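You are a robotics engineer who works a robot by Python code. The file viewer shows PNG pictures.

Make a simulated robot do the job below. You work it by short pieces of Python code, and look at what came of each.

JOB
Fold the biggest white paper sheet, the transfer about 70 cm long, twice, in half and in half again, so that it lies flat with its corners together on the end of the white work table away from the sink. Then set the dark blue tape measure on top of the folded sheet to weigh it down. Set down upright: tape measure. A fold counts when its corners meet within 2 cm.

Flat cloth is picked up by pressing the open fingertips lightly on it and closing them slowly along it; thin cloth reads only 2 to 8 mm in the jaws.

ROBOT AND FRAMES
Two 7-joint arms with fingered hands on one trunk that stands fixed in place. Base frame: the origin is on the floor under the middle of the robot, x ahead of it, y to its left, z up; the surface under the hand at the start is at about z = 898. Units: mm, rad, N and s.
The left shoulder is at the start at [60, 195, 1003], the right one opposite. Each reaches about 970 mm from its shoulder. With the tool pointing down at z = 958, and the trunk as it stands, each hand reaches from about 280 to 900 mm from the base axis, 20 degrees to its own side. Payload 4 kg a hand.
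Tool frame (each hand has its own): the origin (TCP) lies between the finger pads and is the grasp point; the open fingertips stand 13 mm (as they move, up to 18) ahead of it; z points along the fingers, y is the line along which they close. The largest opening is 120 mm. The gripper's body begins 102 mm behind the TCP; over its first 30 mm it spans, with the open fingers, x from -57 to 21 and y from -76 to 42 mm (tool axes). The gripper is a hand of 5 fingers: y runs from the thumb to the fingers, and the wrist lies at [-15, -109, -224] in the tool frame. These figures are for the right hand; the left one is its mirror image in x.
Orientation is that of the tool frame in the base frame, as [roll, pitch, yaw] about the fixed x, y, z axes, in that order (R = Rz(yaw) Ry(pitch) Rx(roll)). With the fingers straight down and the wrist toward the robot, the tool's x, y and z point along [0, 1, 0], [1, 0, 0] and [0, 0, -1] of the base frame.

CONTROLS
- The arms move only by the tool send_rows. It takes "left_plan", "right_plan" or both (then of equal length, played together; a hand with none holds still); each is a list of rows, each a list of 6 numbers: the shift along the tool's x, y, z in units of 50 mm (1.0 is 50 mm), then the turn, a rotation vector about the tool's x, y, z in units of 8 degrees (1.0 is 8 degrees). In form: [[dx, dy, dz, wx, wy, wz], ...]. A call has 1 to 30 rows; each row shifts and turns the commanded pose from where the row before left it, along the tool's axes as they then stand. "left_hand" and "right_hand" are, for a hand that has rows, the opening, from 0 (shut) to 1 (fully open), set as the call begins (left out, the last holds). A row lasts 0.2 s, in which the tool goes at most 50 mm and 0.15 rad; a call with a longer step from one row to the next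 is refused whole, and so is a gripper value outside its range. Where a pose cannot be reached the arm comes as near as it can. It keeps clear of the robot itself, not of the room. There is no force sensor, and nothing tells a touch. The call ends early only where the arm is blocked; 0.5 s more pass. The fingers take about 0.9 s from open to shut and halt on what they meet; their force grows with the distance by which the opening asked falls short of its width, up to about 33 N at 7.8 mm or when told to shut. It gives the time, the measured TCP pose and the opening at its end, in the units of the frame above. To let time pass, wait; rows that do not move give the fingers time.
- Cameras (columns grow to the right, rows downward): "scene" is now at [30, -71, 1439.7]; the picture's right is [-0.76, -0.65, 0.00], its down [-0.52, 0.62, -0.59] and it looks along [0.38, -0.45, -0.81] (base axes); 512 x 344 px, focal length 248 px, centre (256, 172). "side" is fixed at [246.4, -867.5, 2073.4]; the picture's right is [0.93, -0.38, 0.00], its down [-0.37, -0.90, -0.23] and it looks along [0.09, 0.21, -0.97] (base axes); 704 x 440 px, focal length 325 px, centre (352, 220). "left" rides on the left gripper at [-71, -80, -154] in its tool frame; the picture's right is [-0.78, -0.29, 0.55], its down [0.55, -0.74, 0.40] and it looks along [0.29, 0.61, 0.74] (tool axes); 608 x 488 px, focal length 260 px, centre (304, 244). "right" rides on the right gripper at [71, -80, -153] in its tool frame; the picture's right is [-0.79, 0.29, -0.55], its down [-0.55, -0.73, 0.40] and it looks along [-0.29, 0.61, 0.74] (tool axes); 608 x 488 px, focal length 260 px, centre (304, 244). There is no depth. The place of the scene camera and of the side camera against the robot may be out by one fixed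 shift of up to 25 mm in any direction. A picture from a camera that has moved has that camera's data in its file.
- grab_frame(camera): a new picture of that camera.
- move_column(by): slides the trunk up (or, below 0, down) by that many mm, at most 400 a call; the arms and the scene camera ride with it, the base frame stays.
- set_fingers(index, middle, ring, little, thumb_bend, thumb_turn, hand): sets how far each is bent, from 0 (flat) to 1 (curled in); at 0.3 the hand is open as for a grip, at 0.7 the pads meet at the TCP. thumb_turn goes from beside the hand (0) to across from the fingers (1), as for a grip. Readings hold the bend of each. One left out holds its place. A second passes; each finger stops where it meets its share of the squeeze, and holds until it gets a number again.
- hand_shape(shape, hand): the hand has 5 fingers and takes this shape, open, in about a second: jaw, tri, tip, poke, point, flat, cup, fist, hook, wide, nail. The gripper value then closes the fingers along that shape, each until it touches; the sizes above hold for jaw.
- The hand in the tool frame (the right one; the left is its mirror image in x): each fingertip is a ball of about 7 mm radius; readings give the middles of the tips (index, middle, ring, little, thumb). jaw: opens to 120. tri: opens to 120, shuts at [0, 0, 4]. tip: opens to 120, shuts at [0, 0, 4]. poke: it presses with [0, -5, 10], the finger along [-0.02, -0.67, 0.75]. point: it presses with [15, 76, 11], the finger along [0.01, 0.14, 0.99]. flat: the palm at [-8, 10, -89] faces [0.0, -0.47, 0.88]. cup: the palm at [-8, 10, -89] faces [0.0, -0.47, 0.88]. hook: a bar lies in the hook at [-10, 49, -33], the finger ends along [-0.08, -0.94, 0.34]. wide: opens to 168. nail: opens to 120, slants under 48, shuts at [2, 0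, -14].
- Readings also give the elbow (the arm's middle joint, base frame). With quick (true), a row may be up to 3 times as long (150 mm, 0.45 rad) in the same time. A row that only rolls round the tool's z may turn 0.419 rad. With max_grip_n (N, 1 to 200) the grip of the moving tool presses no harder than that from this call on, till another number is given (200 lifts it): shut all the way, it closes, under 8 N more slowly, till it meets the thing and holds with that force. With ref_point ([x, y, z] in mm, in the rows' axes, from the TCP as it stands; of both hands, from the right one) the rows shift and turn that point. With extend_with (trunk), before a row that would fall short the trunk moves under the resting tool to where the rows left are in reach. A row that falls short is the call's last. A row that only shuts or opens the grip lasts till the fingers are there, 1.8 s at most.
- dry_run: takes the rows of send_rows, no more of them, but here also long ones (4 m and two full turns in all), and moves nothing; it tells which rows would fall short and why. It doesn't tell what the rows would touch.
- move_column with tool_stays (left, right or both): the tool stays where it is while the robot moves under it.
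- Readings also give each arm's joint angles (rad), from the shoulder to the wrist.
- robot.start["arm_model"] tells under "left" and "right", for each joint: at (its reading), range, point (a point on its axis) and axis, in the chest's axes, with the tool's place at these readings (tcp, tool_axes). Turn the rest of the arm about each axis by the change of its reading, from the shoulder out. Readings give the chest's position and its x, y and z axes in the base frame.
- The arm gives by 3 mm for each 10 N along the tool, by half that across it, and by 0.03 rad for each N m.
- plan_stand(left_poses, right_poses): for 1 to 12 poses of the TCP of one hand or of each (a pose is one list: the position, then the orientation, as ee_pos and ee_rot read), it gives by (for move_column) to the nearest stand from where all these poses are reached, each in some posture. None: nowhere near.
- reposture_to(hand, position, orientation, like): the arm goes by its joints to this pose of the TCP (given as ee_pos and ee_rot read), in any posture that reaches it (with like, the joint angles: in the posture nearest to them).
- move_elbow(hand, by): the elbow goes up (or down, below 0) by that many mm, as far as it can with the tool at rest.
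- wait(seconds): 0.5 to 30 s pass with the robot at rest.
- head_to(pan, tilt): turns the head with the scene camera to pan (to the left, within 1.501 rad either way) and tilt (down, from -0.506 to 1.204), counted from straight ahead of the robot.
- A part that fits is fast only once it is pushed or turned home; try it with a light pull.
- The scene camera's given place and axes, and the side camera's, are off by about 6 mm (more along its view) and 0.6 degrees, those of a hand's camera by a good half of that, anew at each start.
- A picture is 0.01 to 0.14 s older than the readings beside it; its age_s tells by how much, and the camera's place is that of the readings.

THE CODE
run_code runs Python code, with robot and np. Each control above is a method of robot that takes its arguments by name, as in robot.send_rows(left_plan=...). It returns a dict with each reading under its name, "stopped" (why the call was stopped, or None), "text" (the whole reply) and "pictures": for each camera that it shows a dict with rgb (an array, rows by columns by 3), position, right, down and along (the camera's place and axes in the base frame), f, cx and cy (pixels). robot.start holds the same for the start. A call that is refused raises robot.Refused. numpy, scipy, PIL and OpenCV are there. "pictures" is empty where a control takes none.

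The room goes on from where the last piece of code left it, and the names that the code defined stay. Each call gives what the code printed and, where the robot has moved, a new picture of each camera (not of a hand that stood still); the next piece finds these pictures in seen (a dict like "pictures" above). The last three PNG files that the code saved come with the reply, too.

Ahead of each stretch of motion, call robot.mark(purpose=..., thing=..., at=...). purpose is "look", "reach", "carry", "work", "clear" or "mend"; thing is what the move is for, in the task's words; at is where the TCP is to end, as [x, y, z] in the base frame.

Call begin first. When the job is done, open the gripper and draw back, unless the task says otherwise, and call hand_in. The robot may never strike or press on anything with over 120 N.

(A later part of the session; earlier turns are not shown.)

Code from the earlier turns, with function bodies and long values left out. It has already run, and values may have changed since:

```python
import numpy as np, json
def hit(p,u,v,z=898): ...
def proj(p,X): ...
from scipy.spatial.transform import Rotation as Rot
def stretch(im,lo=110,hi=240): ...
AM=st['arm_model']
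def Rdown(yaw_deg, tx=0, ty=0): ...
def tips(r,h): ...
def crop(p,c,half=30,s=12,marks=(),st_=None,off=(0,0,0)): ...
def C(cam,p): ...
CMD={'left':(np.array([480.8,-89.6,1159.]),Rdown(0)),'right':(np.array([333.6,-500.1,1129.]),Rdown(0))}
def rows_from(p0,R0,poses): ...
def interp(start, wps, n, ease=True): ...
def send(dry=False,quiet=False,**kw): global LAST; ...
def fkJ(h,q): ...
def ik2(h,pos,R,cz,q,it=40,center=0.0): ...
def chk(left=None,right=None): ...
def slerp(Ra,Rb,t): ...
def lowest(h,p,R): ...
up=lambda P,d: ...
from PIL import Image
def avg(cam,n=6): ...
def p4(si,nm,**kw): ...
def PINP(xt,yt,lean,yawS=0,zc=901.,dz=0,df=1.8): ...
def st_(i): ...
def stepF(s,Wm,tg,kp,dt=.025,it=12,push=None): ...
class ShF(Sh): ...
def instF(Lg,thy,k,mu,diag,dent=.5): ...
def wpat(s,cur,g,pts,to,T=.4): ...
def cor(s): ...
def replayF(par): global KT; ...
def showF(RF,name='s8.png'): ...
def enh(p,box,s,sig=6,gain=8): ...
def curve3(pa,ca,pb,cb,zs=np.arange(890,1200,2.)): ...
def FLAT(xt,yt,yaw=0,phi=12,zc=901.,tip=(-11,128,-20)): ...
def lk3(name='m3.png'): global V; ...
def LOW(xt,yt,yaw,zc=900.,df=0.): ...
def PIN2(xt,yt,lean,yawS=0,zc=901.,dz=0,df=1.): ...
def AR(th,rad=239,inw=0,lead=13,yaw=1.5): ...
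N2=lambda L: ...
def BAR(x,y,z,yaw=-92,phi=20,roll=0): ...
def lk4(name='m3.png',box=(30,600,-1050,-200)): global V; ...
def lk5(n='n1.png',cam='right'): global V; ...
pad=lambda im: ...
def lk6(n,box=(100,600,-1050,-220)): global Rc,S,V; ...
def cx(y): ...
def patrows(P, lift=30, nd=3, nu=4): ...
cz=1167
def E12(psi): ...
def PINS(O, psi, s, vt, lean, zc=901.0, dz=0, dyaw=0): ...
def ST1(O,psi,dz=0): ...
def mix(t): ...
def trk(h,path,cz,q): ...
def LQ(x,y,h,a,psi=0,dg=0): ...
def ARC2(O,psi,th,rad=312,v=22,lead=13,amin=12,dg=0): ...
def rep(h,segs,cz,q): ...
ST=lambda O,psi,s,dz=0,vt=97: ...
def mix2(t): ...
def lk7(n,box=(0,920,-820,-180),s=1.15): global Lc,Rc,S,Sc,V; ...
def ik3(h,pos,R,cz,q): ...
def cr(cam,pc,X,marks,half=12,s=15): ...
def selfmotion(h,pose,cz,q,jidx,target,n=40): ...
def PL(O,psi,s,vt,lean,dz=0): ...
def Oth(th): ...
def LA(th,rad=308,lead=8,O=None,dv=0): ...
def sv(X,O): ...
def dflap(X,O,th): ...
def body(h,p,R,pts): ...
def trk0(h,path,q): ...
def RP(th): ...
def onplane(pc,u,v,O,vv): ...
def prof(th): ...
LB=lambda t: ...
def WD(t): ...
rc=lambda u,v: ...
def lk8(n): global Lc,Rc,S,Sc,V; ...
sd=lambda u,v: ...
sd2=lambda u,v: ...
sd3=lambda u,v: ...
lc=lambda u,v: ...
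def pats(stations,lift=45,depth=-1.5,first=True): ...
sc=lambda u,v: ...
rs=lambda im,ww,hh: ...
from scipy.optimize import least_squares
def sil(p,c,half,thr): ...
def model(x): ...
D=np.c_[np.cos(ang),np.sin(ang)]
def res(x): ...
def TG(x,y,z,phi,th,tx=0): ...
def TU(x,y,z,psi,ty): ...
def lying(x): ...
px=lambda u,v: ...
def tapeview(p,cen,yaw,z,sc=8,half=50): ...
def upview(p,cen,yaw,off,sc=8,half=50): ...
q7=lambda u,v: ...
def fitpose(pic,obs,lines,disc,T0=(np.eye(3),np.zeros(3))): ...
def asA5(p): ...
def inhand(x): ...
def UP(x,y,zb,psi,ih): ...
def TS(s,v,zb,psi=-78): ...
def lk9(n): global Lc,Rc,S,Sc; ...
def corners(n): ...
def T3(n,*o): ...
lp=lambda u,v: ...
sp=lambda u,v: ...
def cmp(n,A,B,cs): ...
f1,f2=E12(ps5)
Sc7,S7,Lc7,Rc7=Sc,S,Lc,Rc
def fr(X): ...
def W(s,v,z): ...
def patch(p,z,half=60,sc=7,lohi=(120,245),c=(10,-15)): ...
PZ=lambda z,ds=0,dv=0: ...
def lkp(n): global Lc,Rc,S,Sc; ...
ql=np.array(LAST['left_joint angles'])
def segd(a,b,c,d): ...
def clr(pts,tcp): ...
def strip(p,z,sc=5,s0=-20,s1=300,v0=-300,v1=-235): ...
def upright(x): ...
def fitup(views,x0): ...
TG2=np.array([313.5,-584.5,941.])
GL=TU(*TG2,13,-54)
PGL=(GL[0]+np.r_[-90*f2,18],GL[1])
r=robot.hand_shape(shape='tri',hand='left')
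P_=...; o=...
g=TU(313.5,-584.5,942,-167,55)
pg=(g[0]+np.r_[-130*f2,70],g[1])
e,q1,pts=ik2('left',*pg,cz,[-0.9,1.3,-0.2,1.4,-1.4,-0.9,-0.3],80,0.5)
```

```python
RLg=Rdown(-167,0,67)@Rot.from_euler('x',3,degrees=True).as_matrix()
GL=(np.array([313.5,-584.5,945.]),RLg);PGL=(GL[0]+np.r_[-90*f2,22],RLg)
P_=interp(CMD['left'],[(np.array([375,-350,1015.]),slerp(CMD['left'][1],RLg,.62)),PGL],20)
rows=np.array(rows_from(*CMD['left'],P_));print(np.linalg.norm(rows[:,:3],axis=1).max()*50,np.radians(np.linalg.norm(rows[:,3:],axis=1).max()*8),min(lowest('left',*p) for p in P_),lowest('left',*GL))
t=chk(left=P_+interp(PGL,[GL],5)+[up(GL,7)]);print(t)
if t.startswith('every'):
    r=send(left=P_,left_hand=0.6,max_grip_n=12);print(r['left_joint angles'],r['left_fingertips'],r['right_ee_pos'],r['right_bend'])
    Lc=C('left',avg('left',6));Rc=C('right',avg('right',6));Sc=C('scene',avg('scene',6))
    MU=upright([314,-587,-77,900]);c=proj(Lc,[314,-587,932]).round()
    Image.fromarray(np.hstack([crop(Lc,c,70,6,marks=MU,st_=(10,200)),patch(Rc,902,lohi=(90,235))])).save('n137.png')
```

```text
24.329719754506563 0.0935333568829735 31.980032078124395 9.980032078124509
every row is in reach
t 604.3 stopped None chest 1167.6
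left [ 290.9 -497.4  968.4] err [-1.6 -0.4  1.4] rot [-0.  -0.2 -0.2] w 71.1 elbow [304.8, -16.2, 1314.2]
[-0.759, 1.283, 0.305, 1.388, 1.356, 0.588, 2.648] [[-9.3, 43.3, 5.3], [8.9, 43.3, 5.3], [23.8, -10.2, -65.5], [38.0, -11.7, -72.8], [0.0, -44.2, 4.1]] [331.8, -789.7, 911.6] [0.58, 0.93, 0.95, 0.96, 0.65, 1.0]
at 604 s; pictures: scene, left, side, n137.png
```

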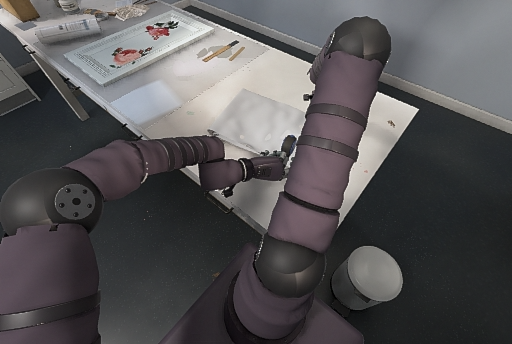

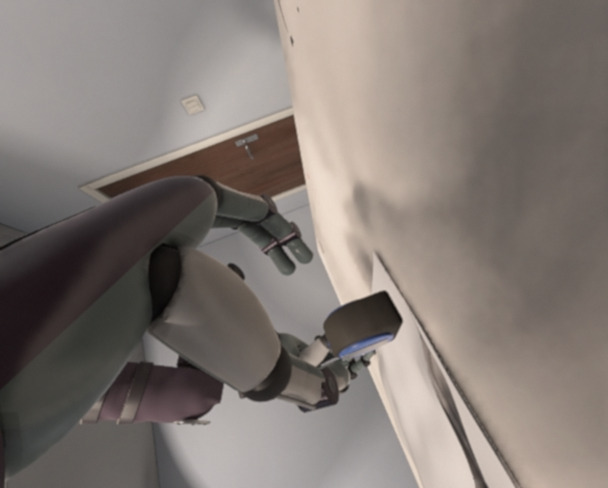

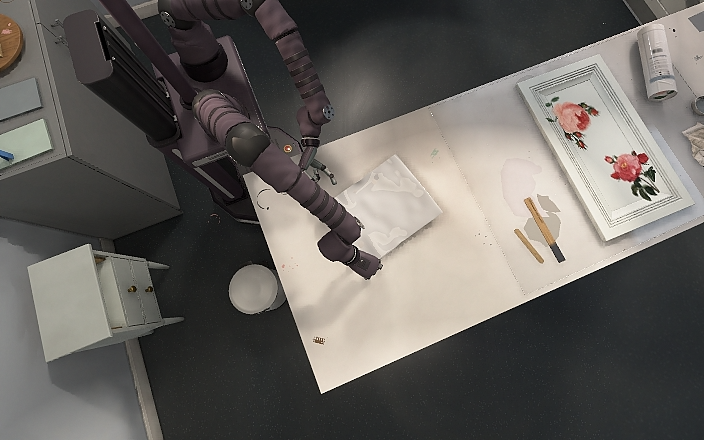

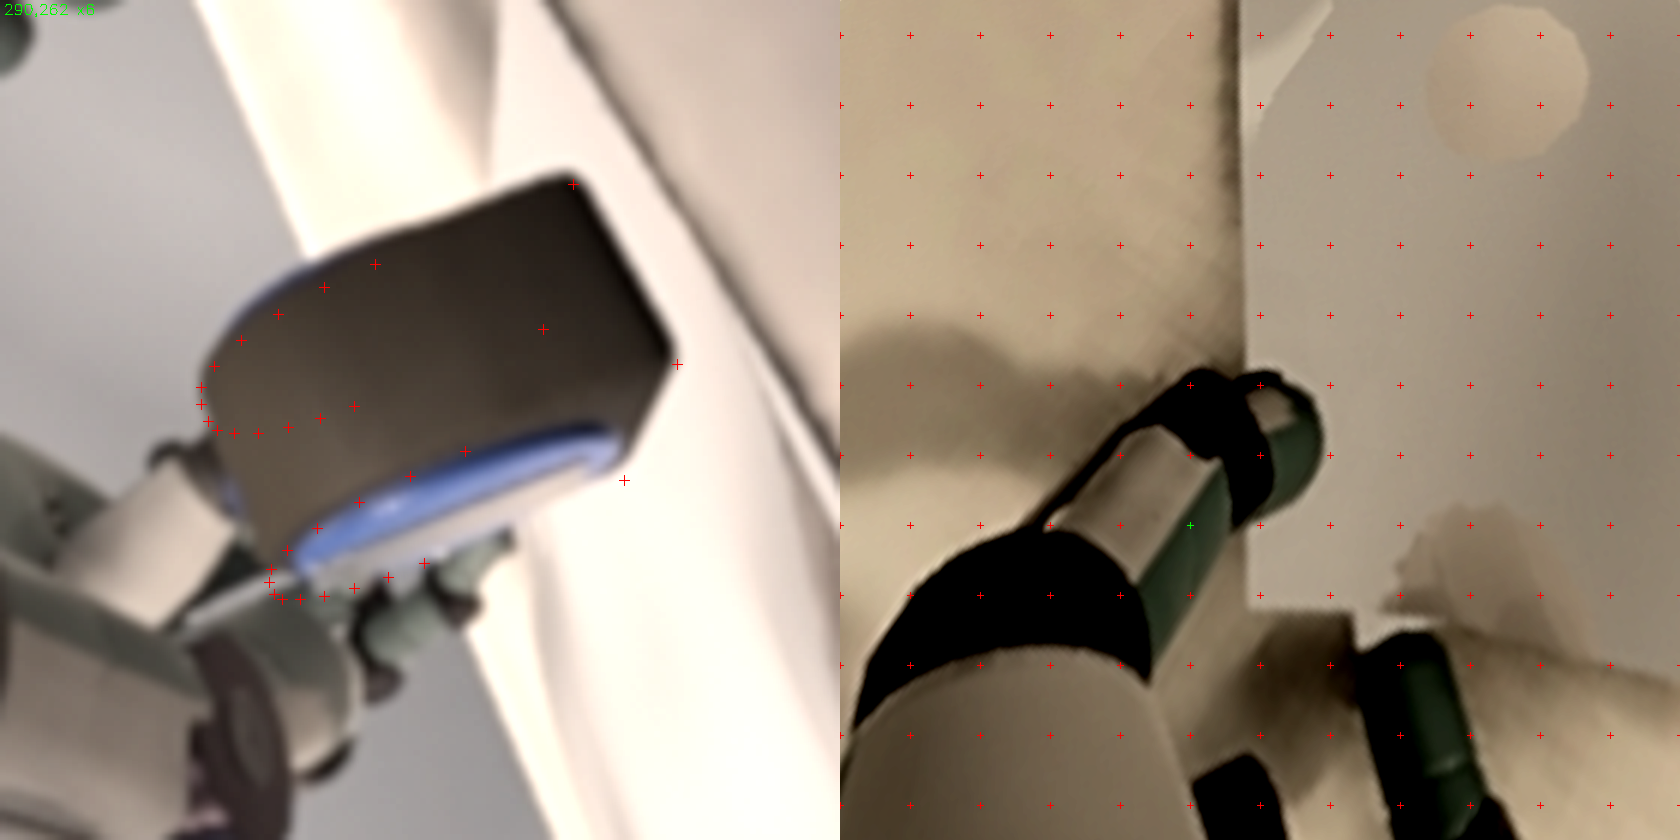

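```python
GL=(np.array([312.,-585.,944.5]),RLg)
r=send(left=interp(CMD['left'],[(GL[0]+np.r_[-40*f2,5],RLg),GL],6));print(r['left_joint angles'])
L0=avg('left',3)
r=robot.send_rows(left_plan=[[0]*6],left_hand=0.0,max_grip_n=12);print(r['left_width'],r['left_fingertips'])
r=robot.wait(seconds=1.0);print(r['left_width'],r['left_fingertips'])
L1=avg('left',3)
robot.mark(purpose='work',thing='tape measure raised a little so that the flap can slip square',at=[312.,-585.,950.5])
r=send(left=[up(GL,2),up(GL,4),up(GL,6)]);print(r['left_width'],r['left_fingertips'])
Lc=C('left',avg('left',6));Rc=C('right',avg('right',6));Sc=C('scene',avg('scene',6))
Image.fromarray(np.vstack([np.hstack([crop(p,(345,300),100,3,st_=(10,220)) for p in(L0,L1,Lc)]),np.hstack([patch(Rc,902,lohi=(90,235)),rs(stretch(Sc['rgb'],60,230)[75:185,200:326],960,840)])])).save('n138.png')
```

```text
t 606.1 stopped None chest 1167.6
left [ 310.7 -587.1  944.1] err [-1.3 -2.1 -0.4] rot [-0.  -0.1 -0.2] w 71.1 elbow [264.2, -84.7, 1249.5]
[-0.927, 1.524, 0.223, 0.915, 1.208, 0.654, 2.965]
25.0 [[-8.9, 17.1, 4.7], [7.5, 16.9, 3.5], [24.3, -9.2, -73.6], [36.9, -9.6, -79.5], [-1.4, -25.1, 4.5]]
24.7 [[-8.9, 17.1, 4.7], [7.5, 16.9, 3.5], [24.1, -6.3, -77.9], [38.0, -7.4, -82.6], [0.2, -25.5, 4.1]]
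t 610.6 stopped None chest 1167.6
left [ 310.5 -586.4  948.7] err [-1.5 -1.4 -1.8] rot [-0.  -0.  -0.1] w 24.7 elbow [263.7, -85.5, 1255.0]
24.7 [[-8.9, 17.1, 4.7], [7.5, 16.9, 3.5], [24.1, -6.3, -77.9], [38.0, -7.4, -82.6], [-0.5, -24.6, 3.7]]
at 611 s; pictures: scene, left, side, n138.png
```

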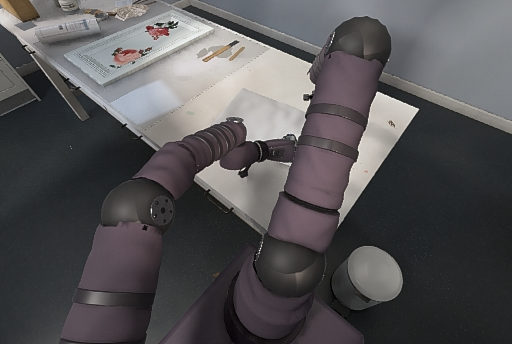

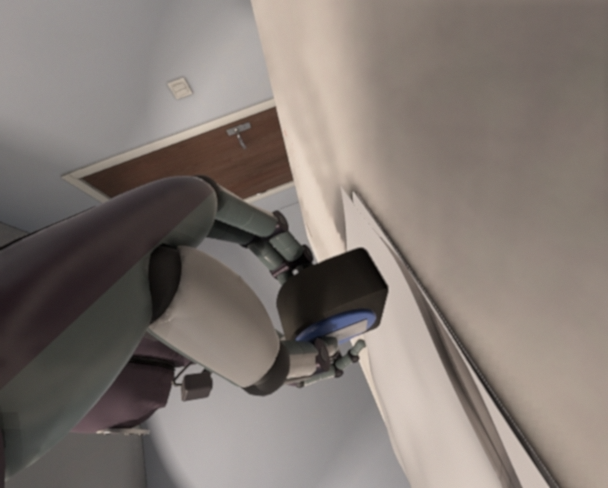

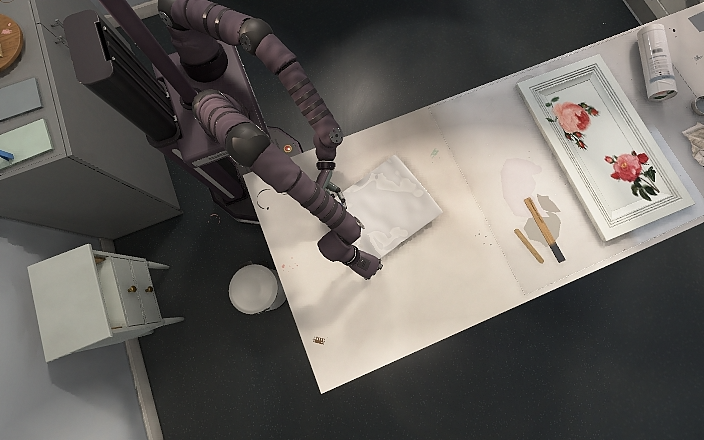

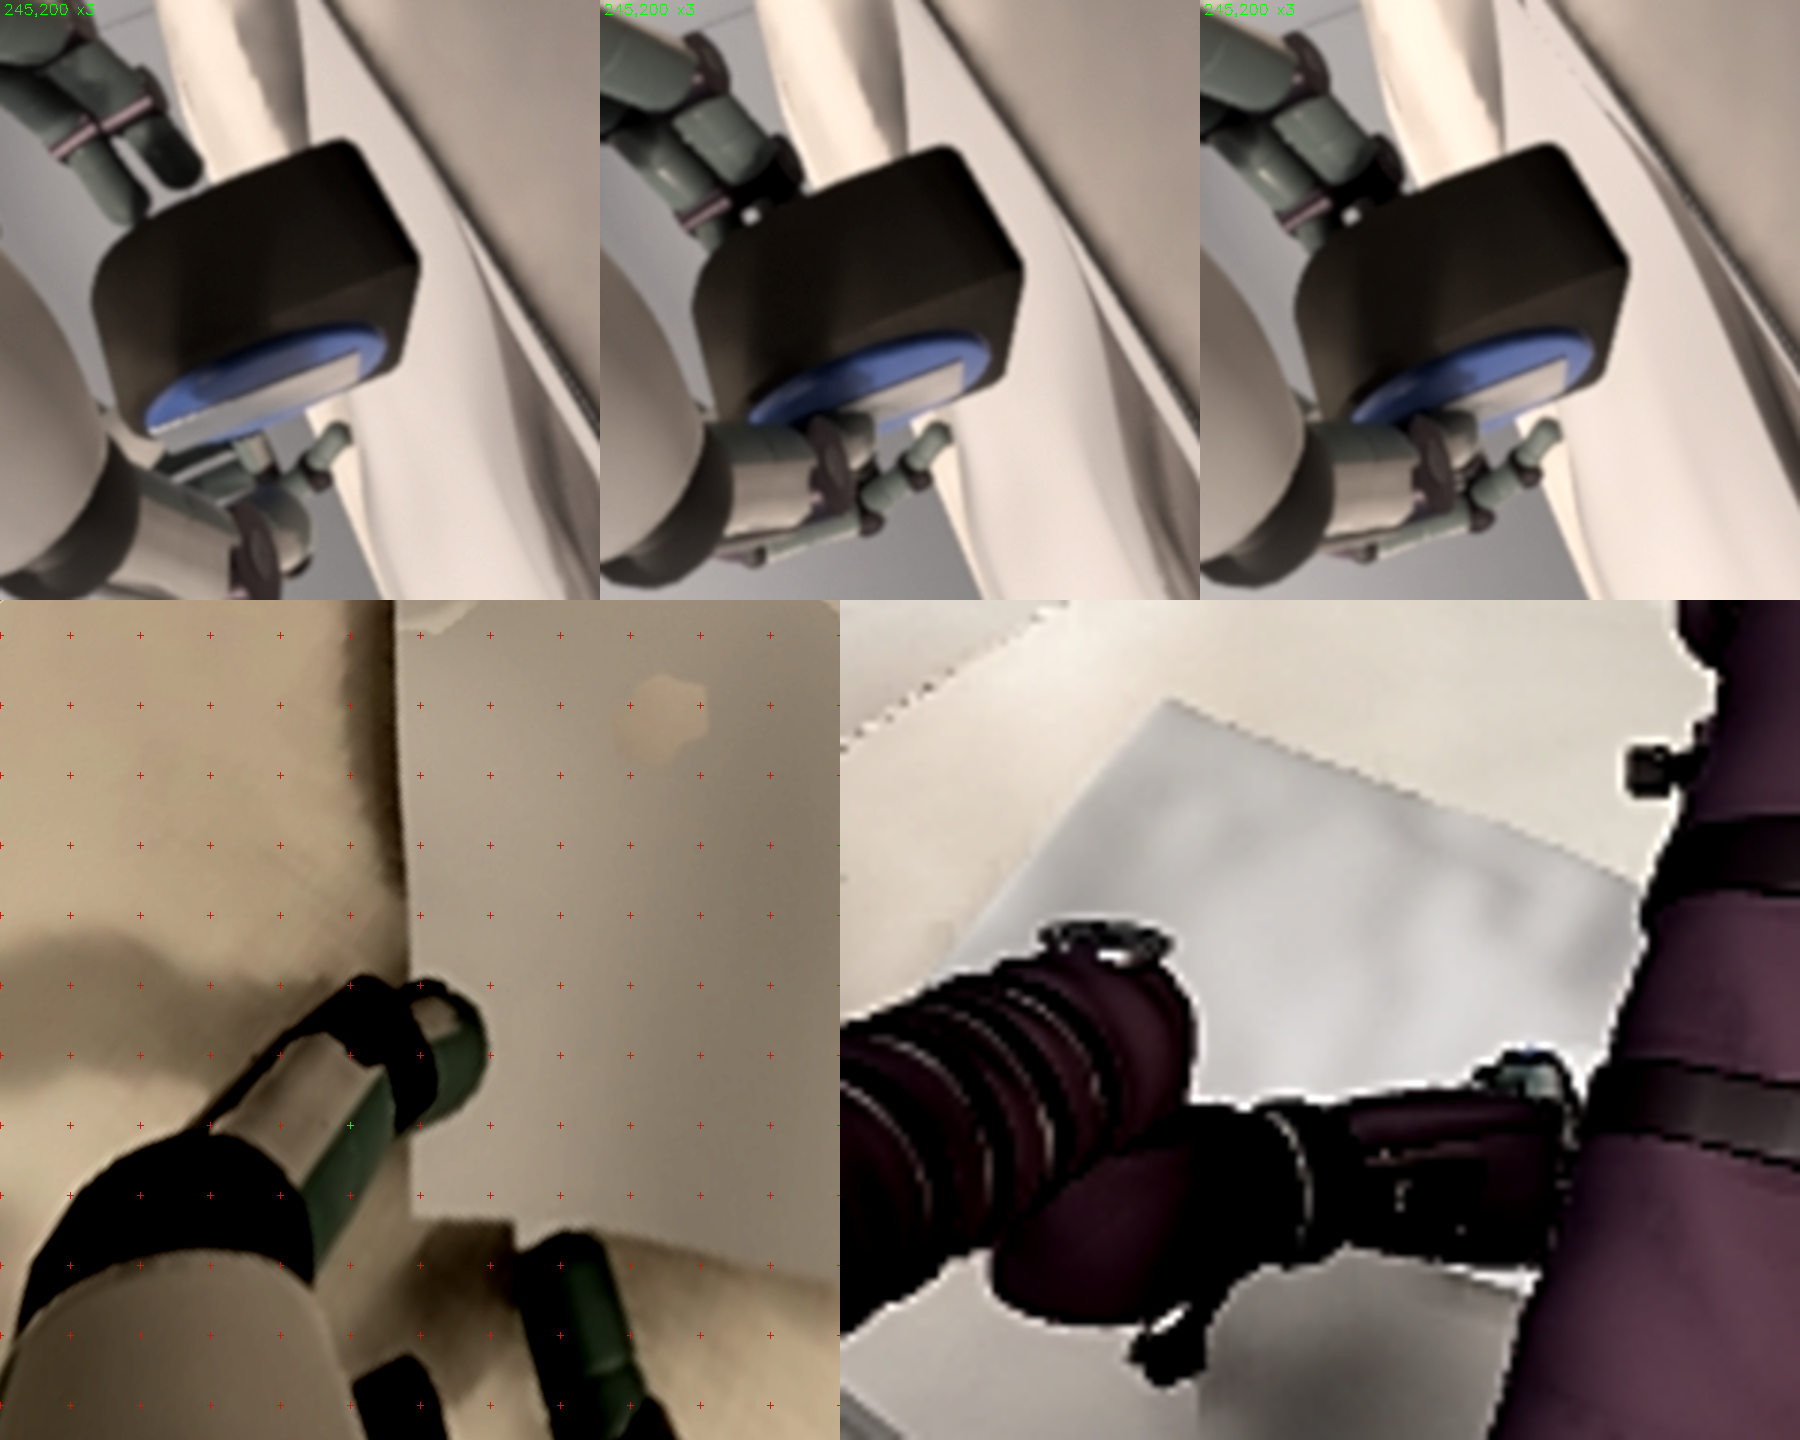

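```python
Lc=C('left',avg('left',12));Lu1=Lc
Image.fromarray(np.hstack([crop(p,(362,212),40,11,st_=(110,230)) for p in(L1,Lc)])).save('n139.png')
print(np.round(Lc['position']),[fr(hit(Lc,342,187,z)) for z in(903,906,909)])
```

```text
[ 334. -406.  944.] [array([  -1.7, -257. ,    4. ]), array([   6.5, -265.5,    7. ]), array([  14.6, -273.9,   10. ])]
at 611 s; pictures: n139.png
```

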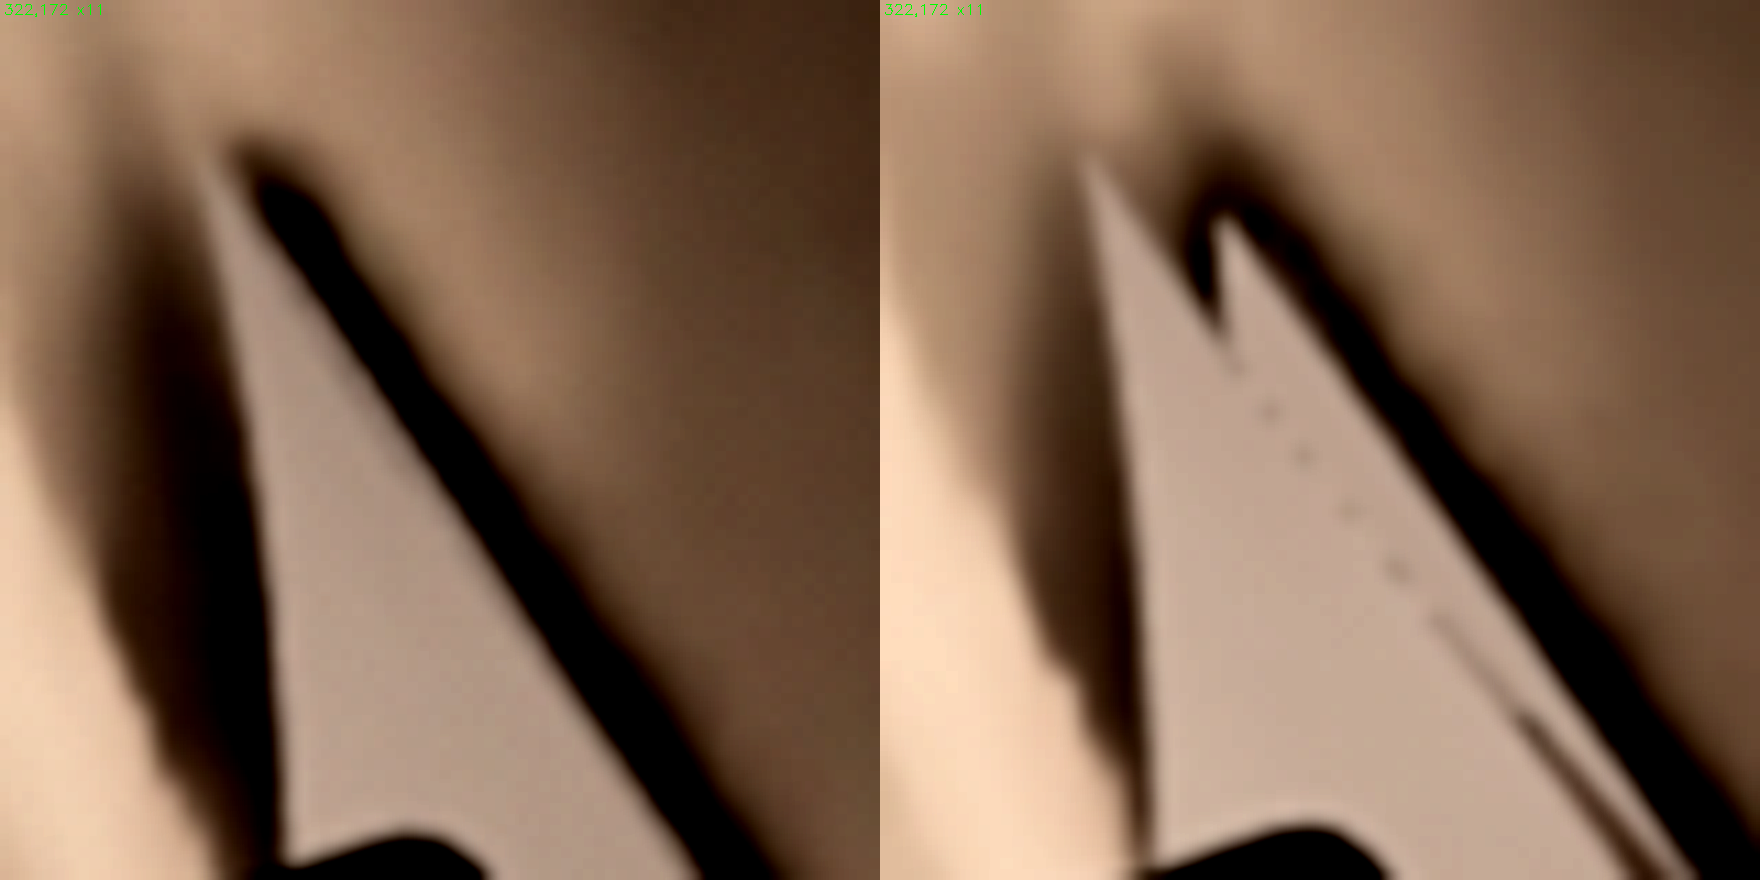

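```python
r=send(left=[up(GL,9),up(GL,12),up(GL,15)]);print(r['left_width'])
r=robot.set_fingers(thumb_bend=0.70,hand='right');LAST=r;print(r['right_bend'],r['right_fingertips'][::4],[fr(t) for t in tips(r,'right')][::4])
Lc=C('left',avg('left',10));Rc=C('right',avg('right',8));Sc=C('scene',avg('scene',6))
Image.fromarray(np.vstack([np.hstack([crop(Lc,(345,300),105,4,st_=(10,220)),crop(Lc,(368,212),42,10,st_=(100,230))]),np.hstack([patch(Rc,902,lohi=(90,235)),rs(stretch(Lc['rgb'],60,230)[150:488,270:608],840,840)])])).save('n140.png')
```

```text
t 611.7 stopped None chest 1167.6
left [ 310.8 -586.3  959.4] err [-1.2 -1.3 -0.1] rot [-0.  -0.  -0.1] w 24.7 elbow [267.6, -79.6, 1258.7]
24.7
[0.58, 0.93, 0.95, 0.96, 0.68, 1.0] [[-0.3, 23.4, 4.7], [0.4, -12.5, 4.5]] [array([29.7, 19.9,  8.1]), array([ 12.2, -11.5,   8.6])]
at 613 s; pictures: scene, left, side, n140.png
```

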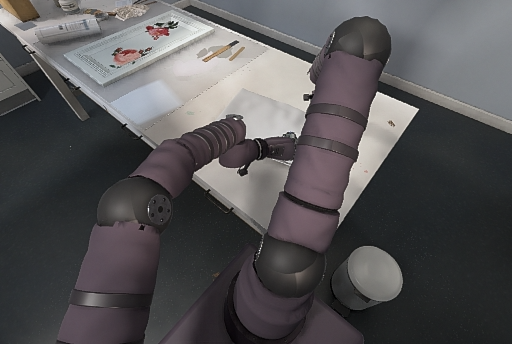

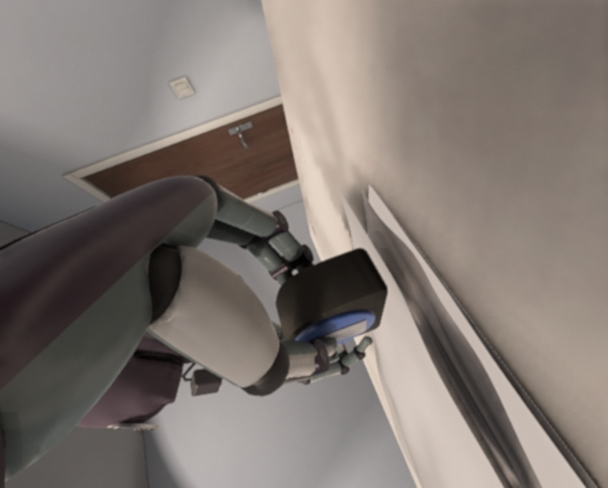

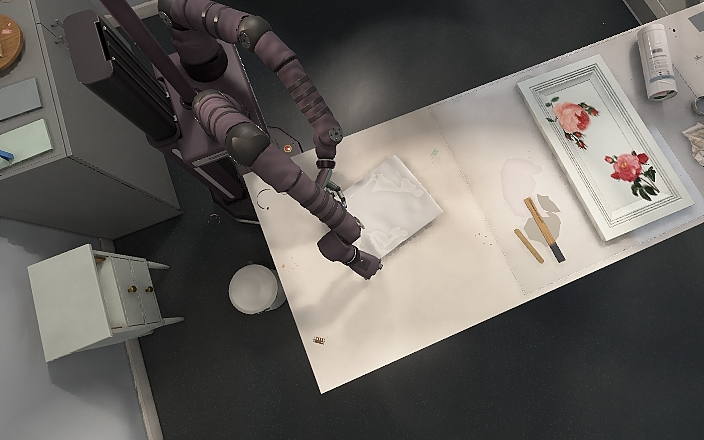

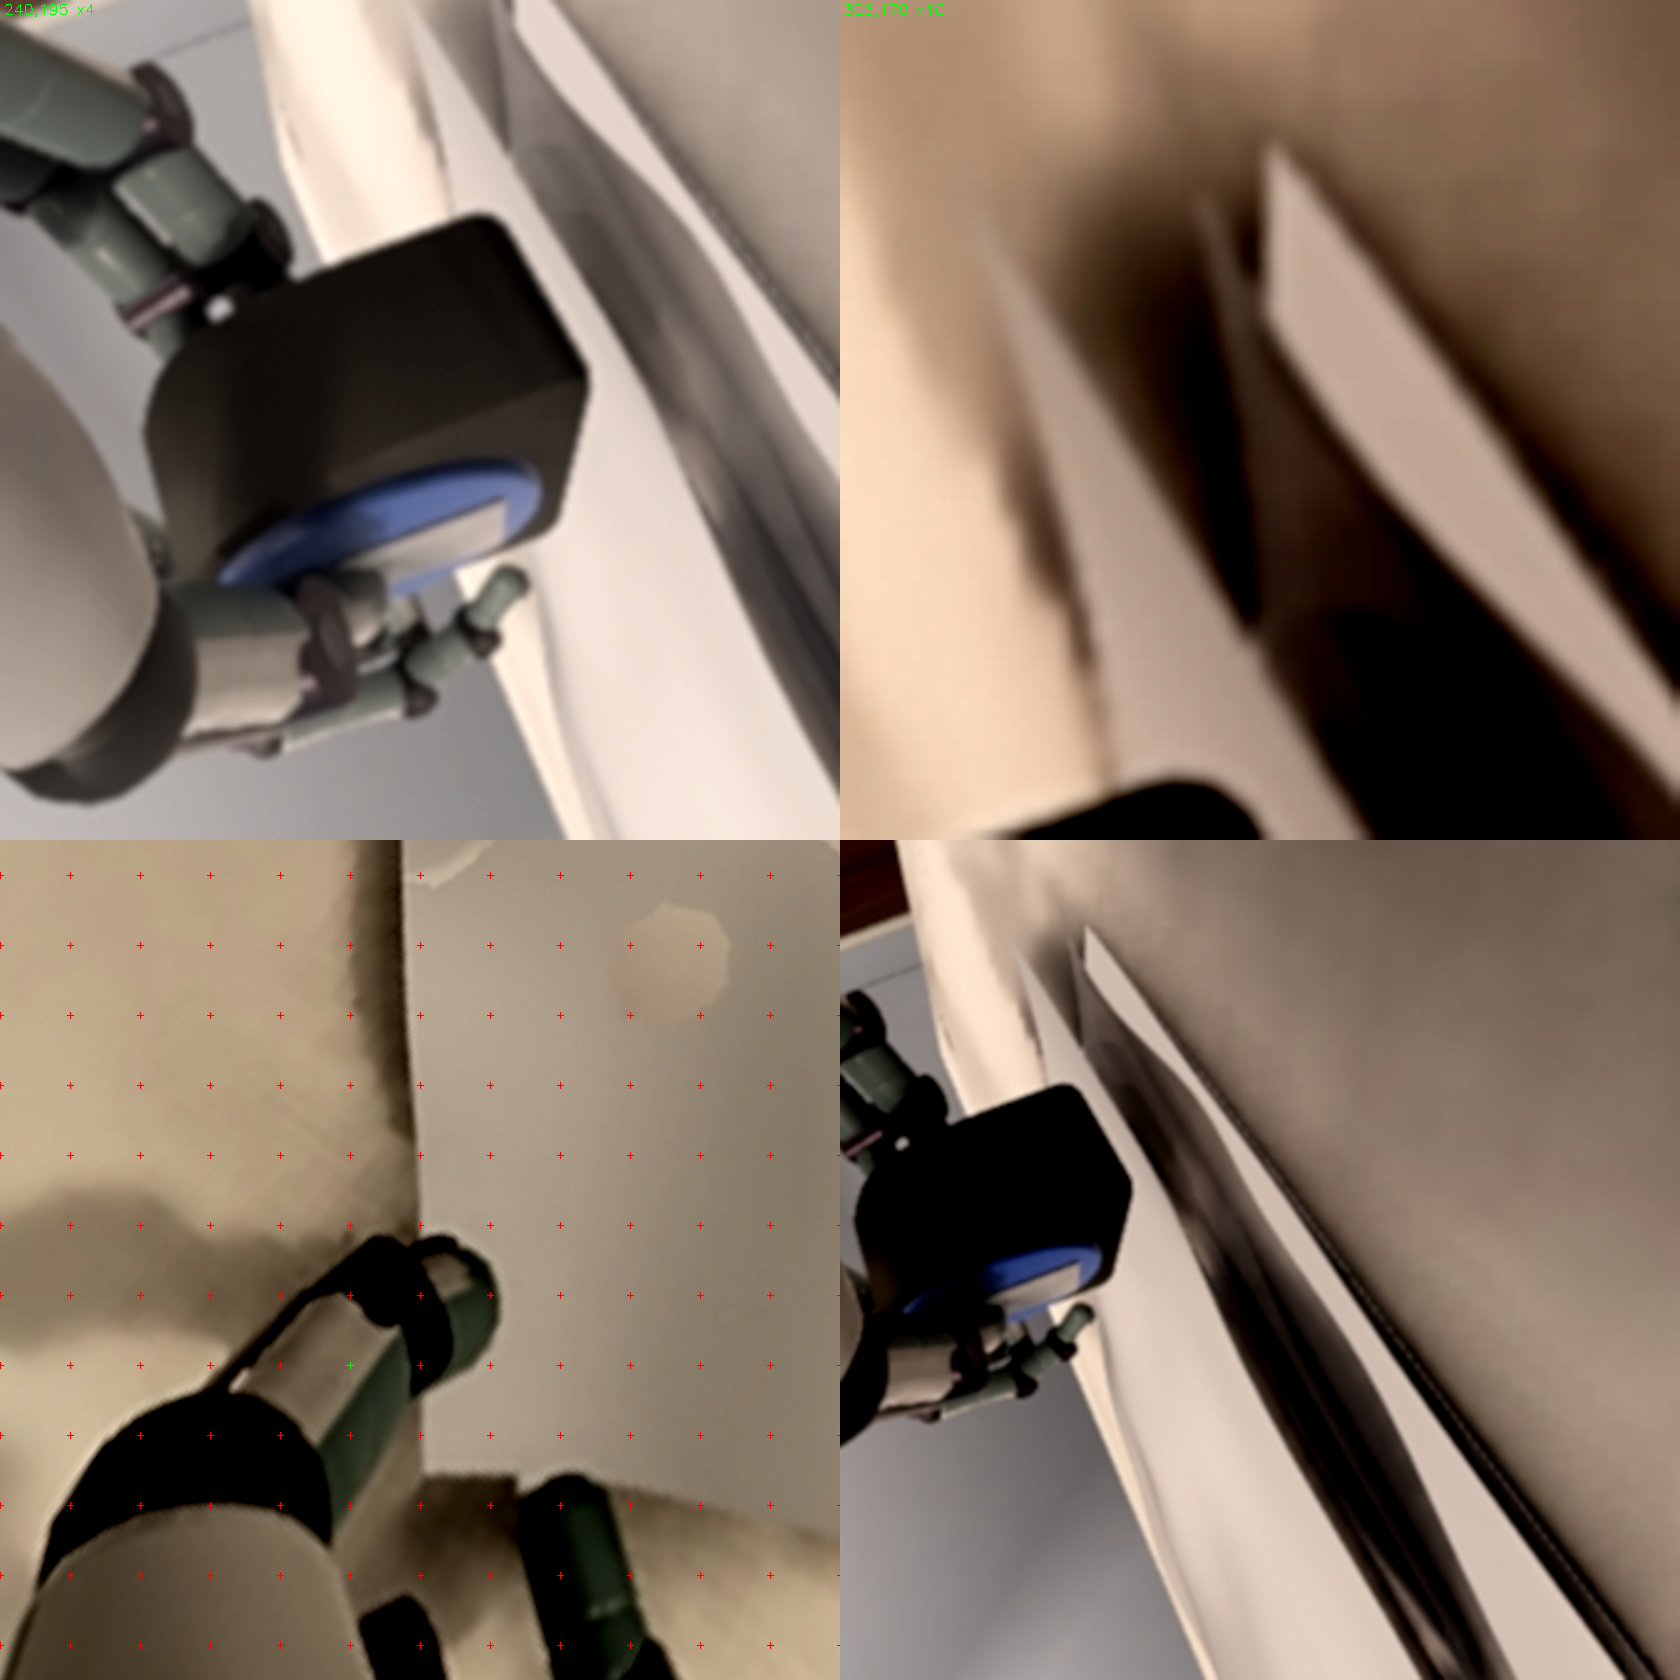

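```python
Lu2=Lc;S=C('side',avg('side',10))
for n,p,zs in (('layer2',(369.3,184.5),(900,901.5,903)),('layer3',(362,189),(903,905,907)),('top',(337,190),(914,916,918))):
    print(n,[fr(hit(Lc,*p,z)).tolist() for z in zs])
print('lower edge',[fr(hit(Lc,*p,901)).tolist() for p in((410,238),(480,335),(560,440))])
print('earlier second corner',[fr(hit(Lu1,322+345/11,172+212/11,z)).tolist() for z in(900,901.5,903)],'top',[fr(hit(Lu1,322+208/11,172+150/11,z)).tolist() for z in(905,907)])
print('pinned top',[fr(hit(C('left',L1),322+205/11,172+150/11,z)).tolist() for z in(900,902)])
Image.fromarray(np.hstack([crop(S,(335,197),25,16,st_=(60,230)),np.array(Image.fromarray(stretch(Lc['rgb'],50,200)[330:488,450:608]).resize((800,800),Image.BICUBIC))])).save('n141.png')
```

```text
layer2 [[10.5, -262.7, 1.0], [13.4, -265.7, 2.5], [16.2, -268.8, 4.0]]
layer3 [[7.3, -257.8, 4.0], [11.4, -262.3, 6.0], [15.5, -266.9, 8.0]]
top [[-6.3, -250.5, 15.0], [-0.3, -256.7, 17.0], [5.6, -262.9, 19.0]]
lower edge [[53.7, -265.0, 2.0], [101.2, -262.9, 2.0], [134.1, -263.7, 2.0]]
earlier second corner [[8.5, -260.8, 1.0], [11.9, -264.6, 2.5], [15.4, -268.4, 4.0]] top [[2.1, -262.3, 6.0], [7.6, -268.0, 8.0]]
pinned top [[4.5, -265.3, 1.0], [10.1, -270.9, 3.0]]
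at 613 s; pictures: n141.png
```

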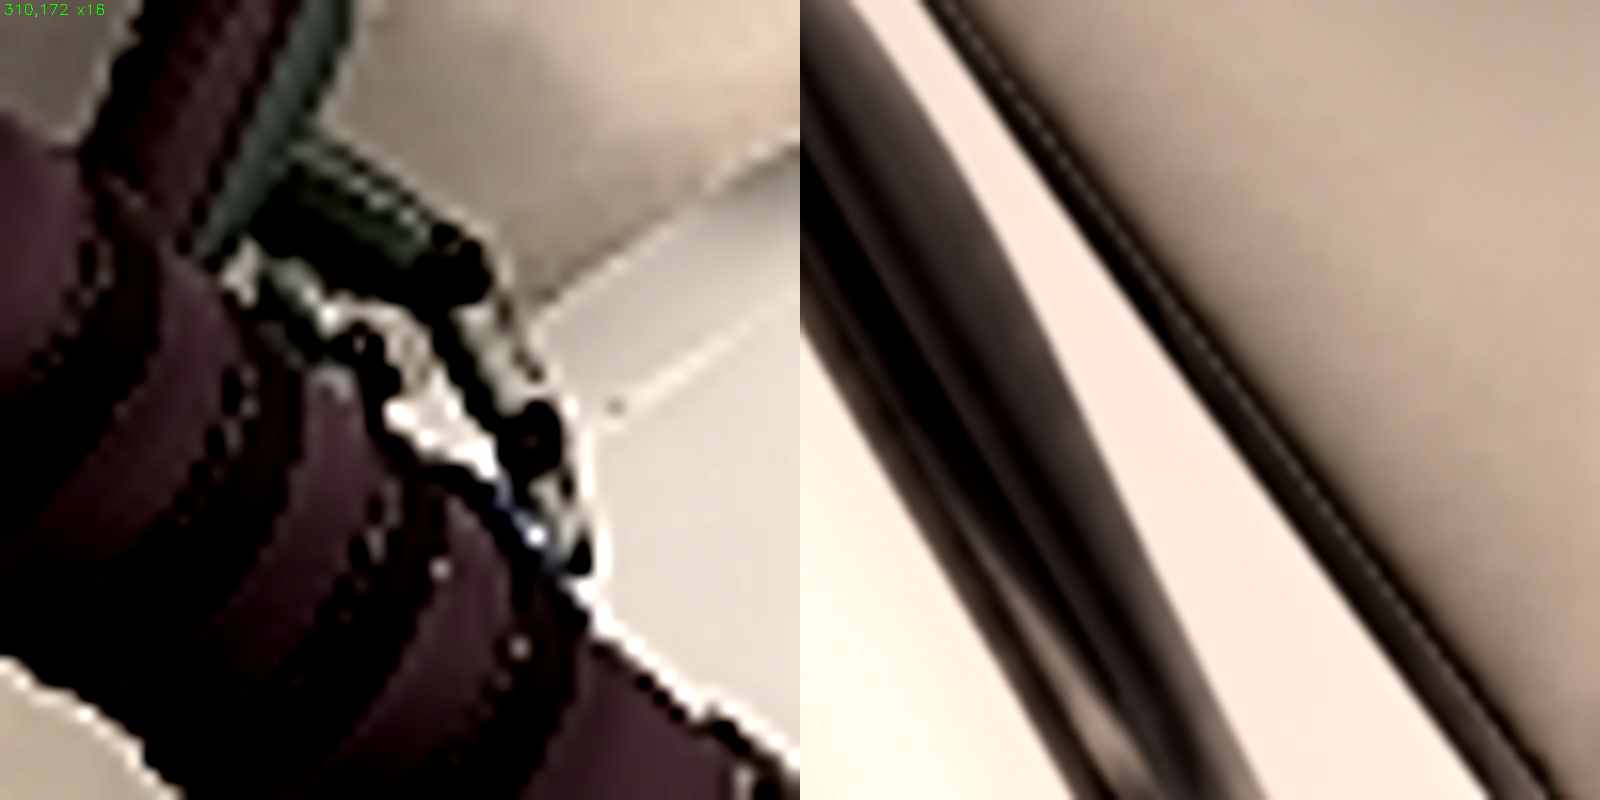

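```python
robot.mark(purpose='carry',thing='dark blue tape measure, back on the folded sheet',at=[312.,-585.,944.])
r=send(left=[up(GL,d) for d in(11,7,4,1.5,0,-0.5)]);print(r['left_width'])
L2=C('left',avg('left',4))
r=robot.send_rows(left_plan=[[0]*6],left_hand=0.55);LAST=r;print(r['left_width'])
L3=C('left',avg('left',6))
Image.fromarray(np.vstack([np.hstack([crop(p,(345,300),105,4,st_=(10,220)) for p in(L2,L3)]),np.hstack([crop(p,(362,212),42,10,st_=(110,230)) for p in(L2,L3)])])).save('n142.png')
```

```text
t 614.1 stopped None chest 1167.6
left [ 311.7 -586.2  944.8] err [-0.3 -1.2  0.8] rot [ 0.1 -0.  -0. ] w 24.6 elbow [266.7, -82.6, 1248.7]
24.6
66.5
at 616 s; pictures: scene, left, side, n142.png
```

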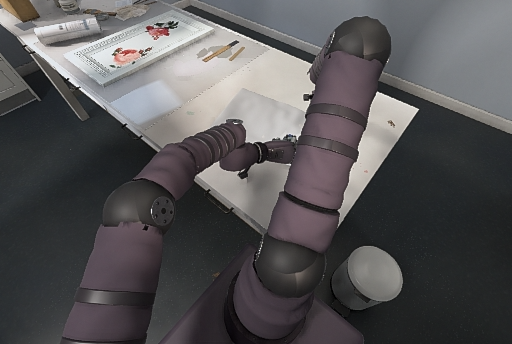

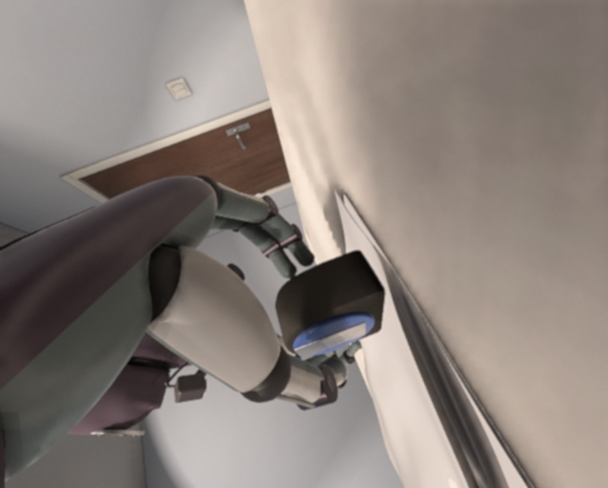

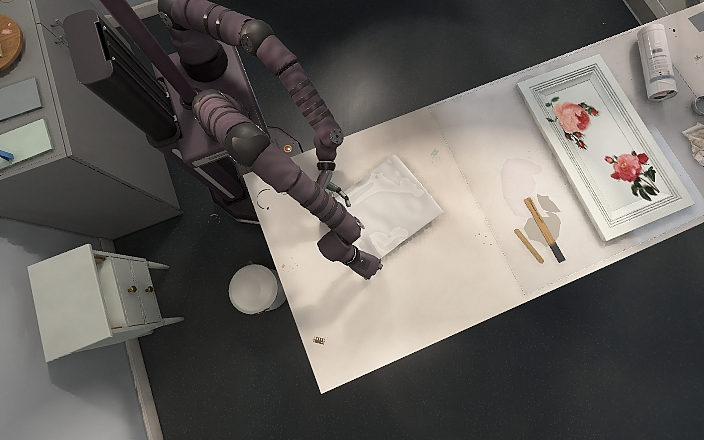

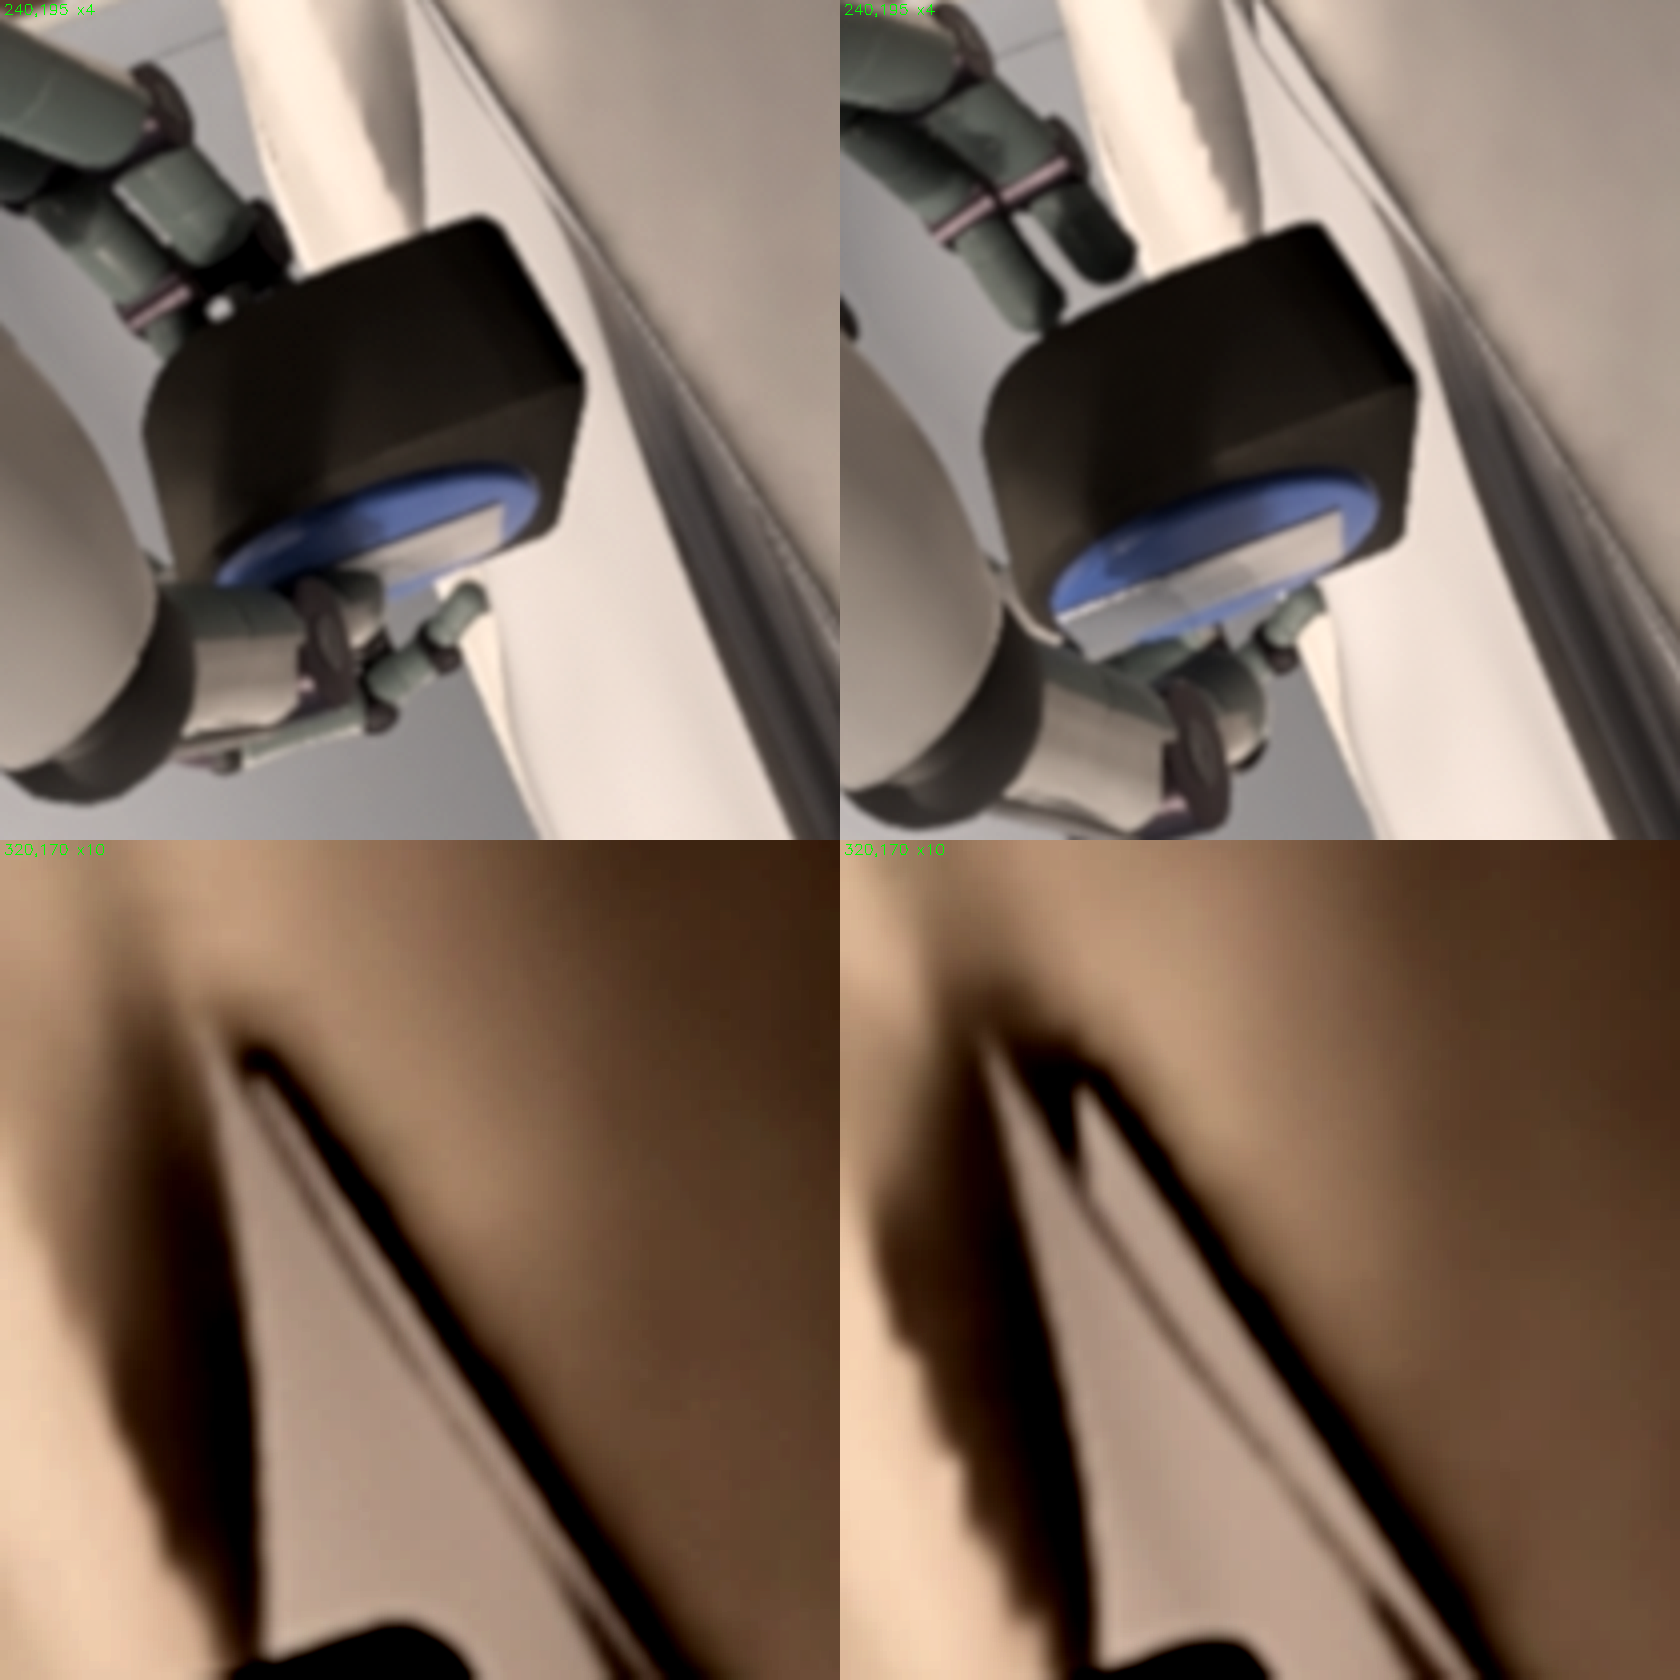

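```python
LP=(np.array([365,-215,1030.]),slerp(RLg,LQ(430,-190,120,25,14)[1],0.35))
pl=interp(CMD['left'],[(GL[0]+np.r_[-45*f2,6],RLg),PGL,LP],16)
cur=CMD['right'];RW=TU(455,-690,1020,-62,6)
prr=interp(cur,[up(cur,25),up(cur,70),RW],16)
t=chk(left=pl,right=prr);print(t,min(lowest('left',*p) for p in pl))
robot.mark(purpose='clear',thing='tape measure and folded sheet',at=[365.,-215.,1030.])
r=send(left=pl,right=prr)
lk9('n143.png')
Image.fromarray(np.hstack([patch(S,912),patch(Sc,912,lohi=(90,235))])).save('n144.png')
```

```text
every row is in reach 10.20717243235697
t 619.5 stopped None chest 1167.7
left [ 364.1 -216.7 1030.7] err [-0.9 -1.7  0.7] rot [-0.1  0.  -0.1] w 66.3 elbow [323.4, 192.2, 1403.7]
right [ 456.7 -690.2 1020.6] err [ 1.7 -0.2  0.6] rot [-0.2 -0.1  0. ] w 16.3 elbow [233.5, -340.0, 1442.3]
at 619 s; pictures: scene, right, left, side, n143.png, n144.png
```

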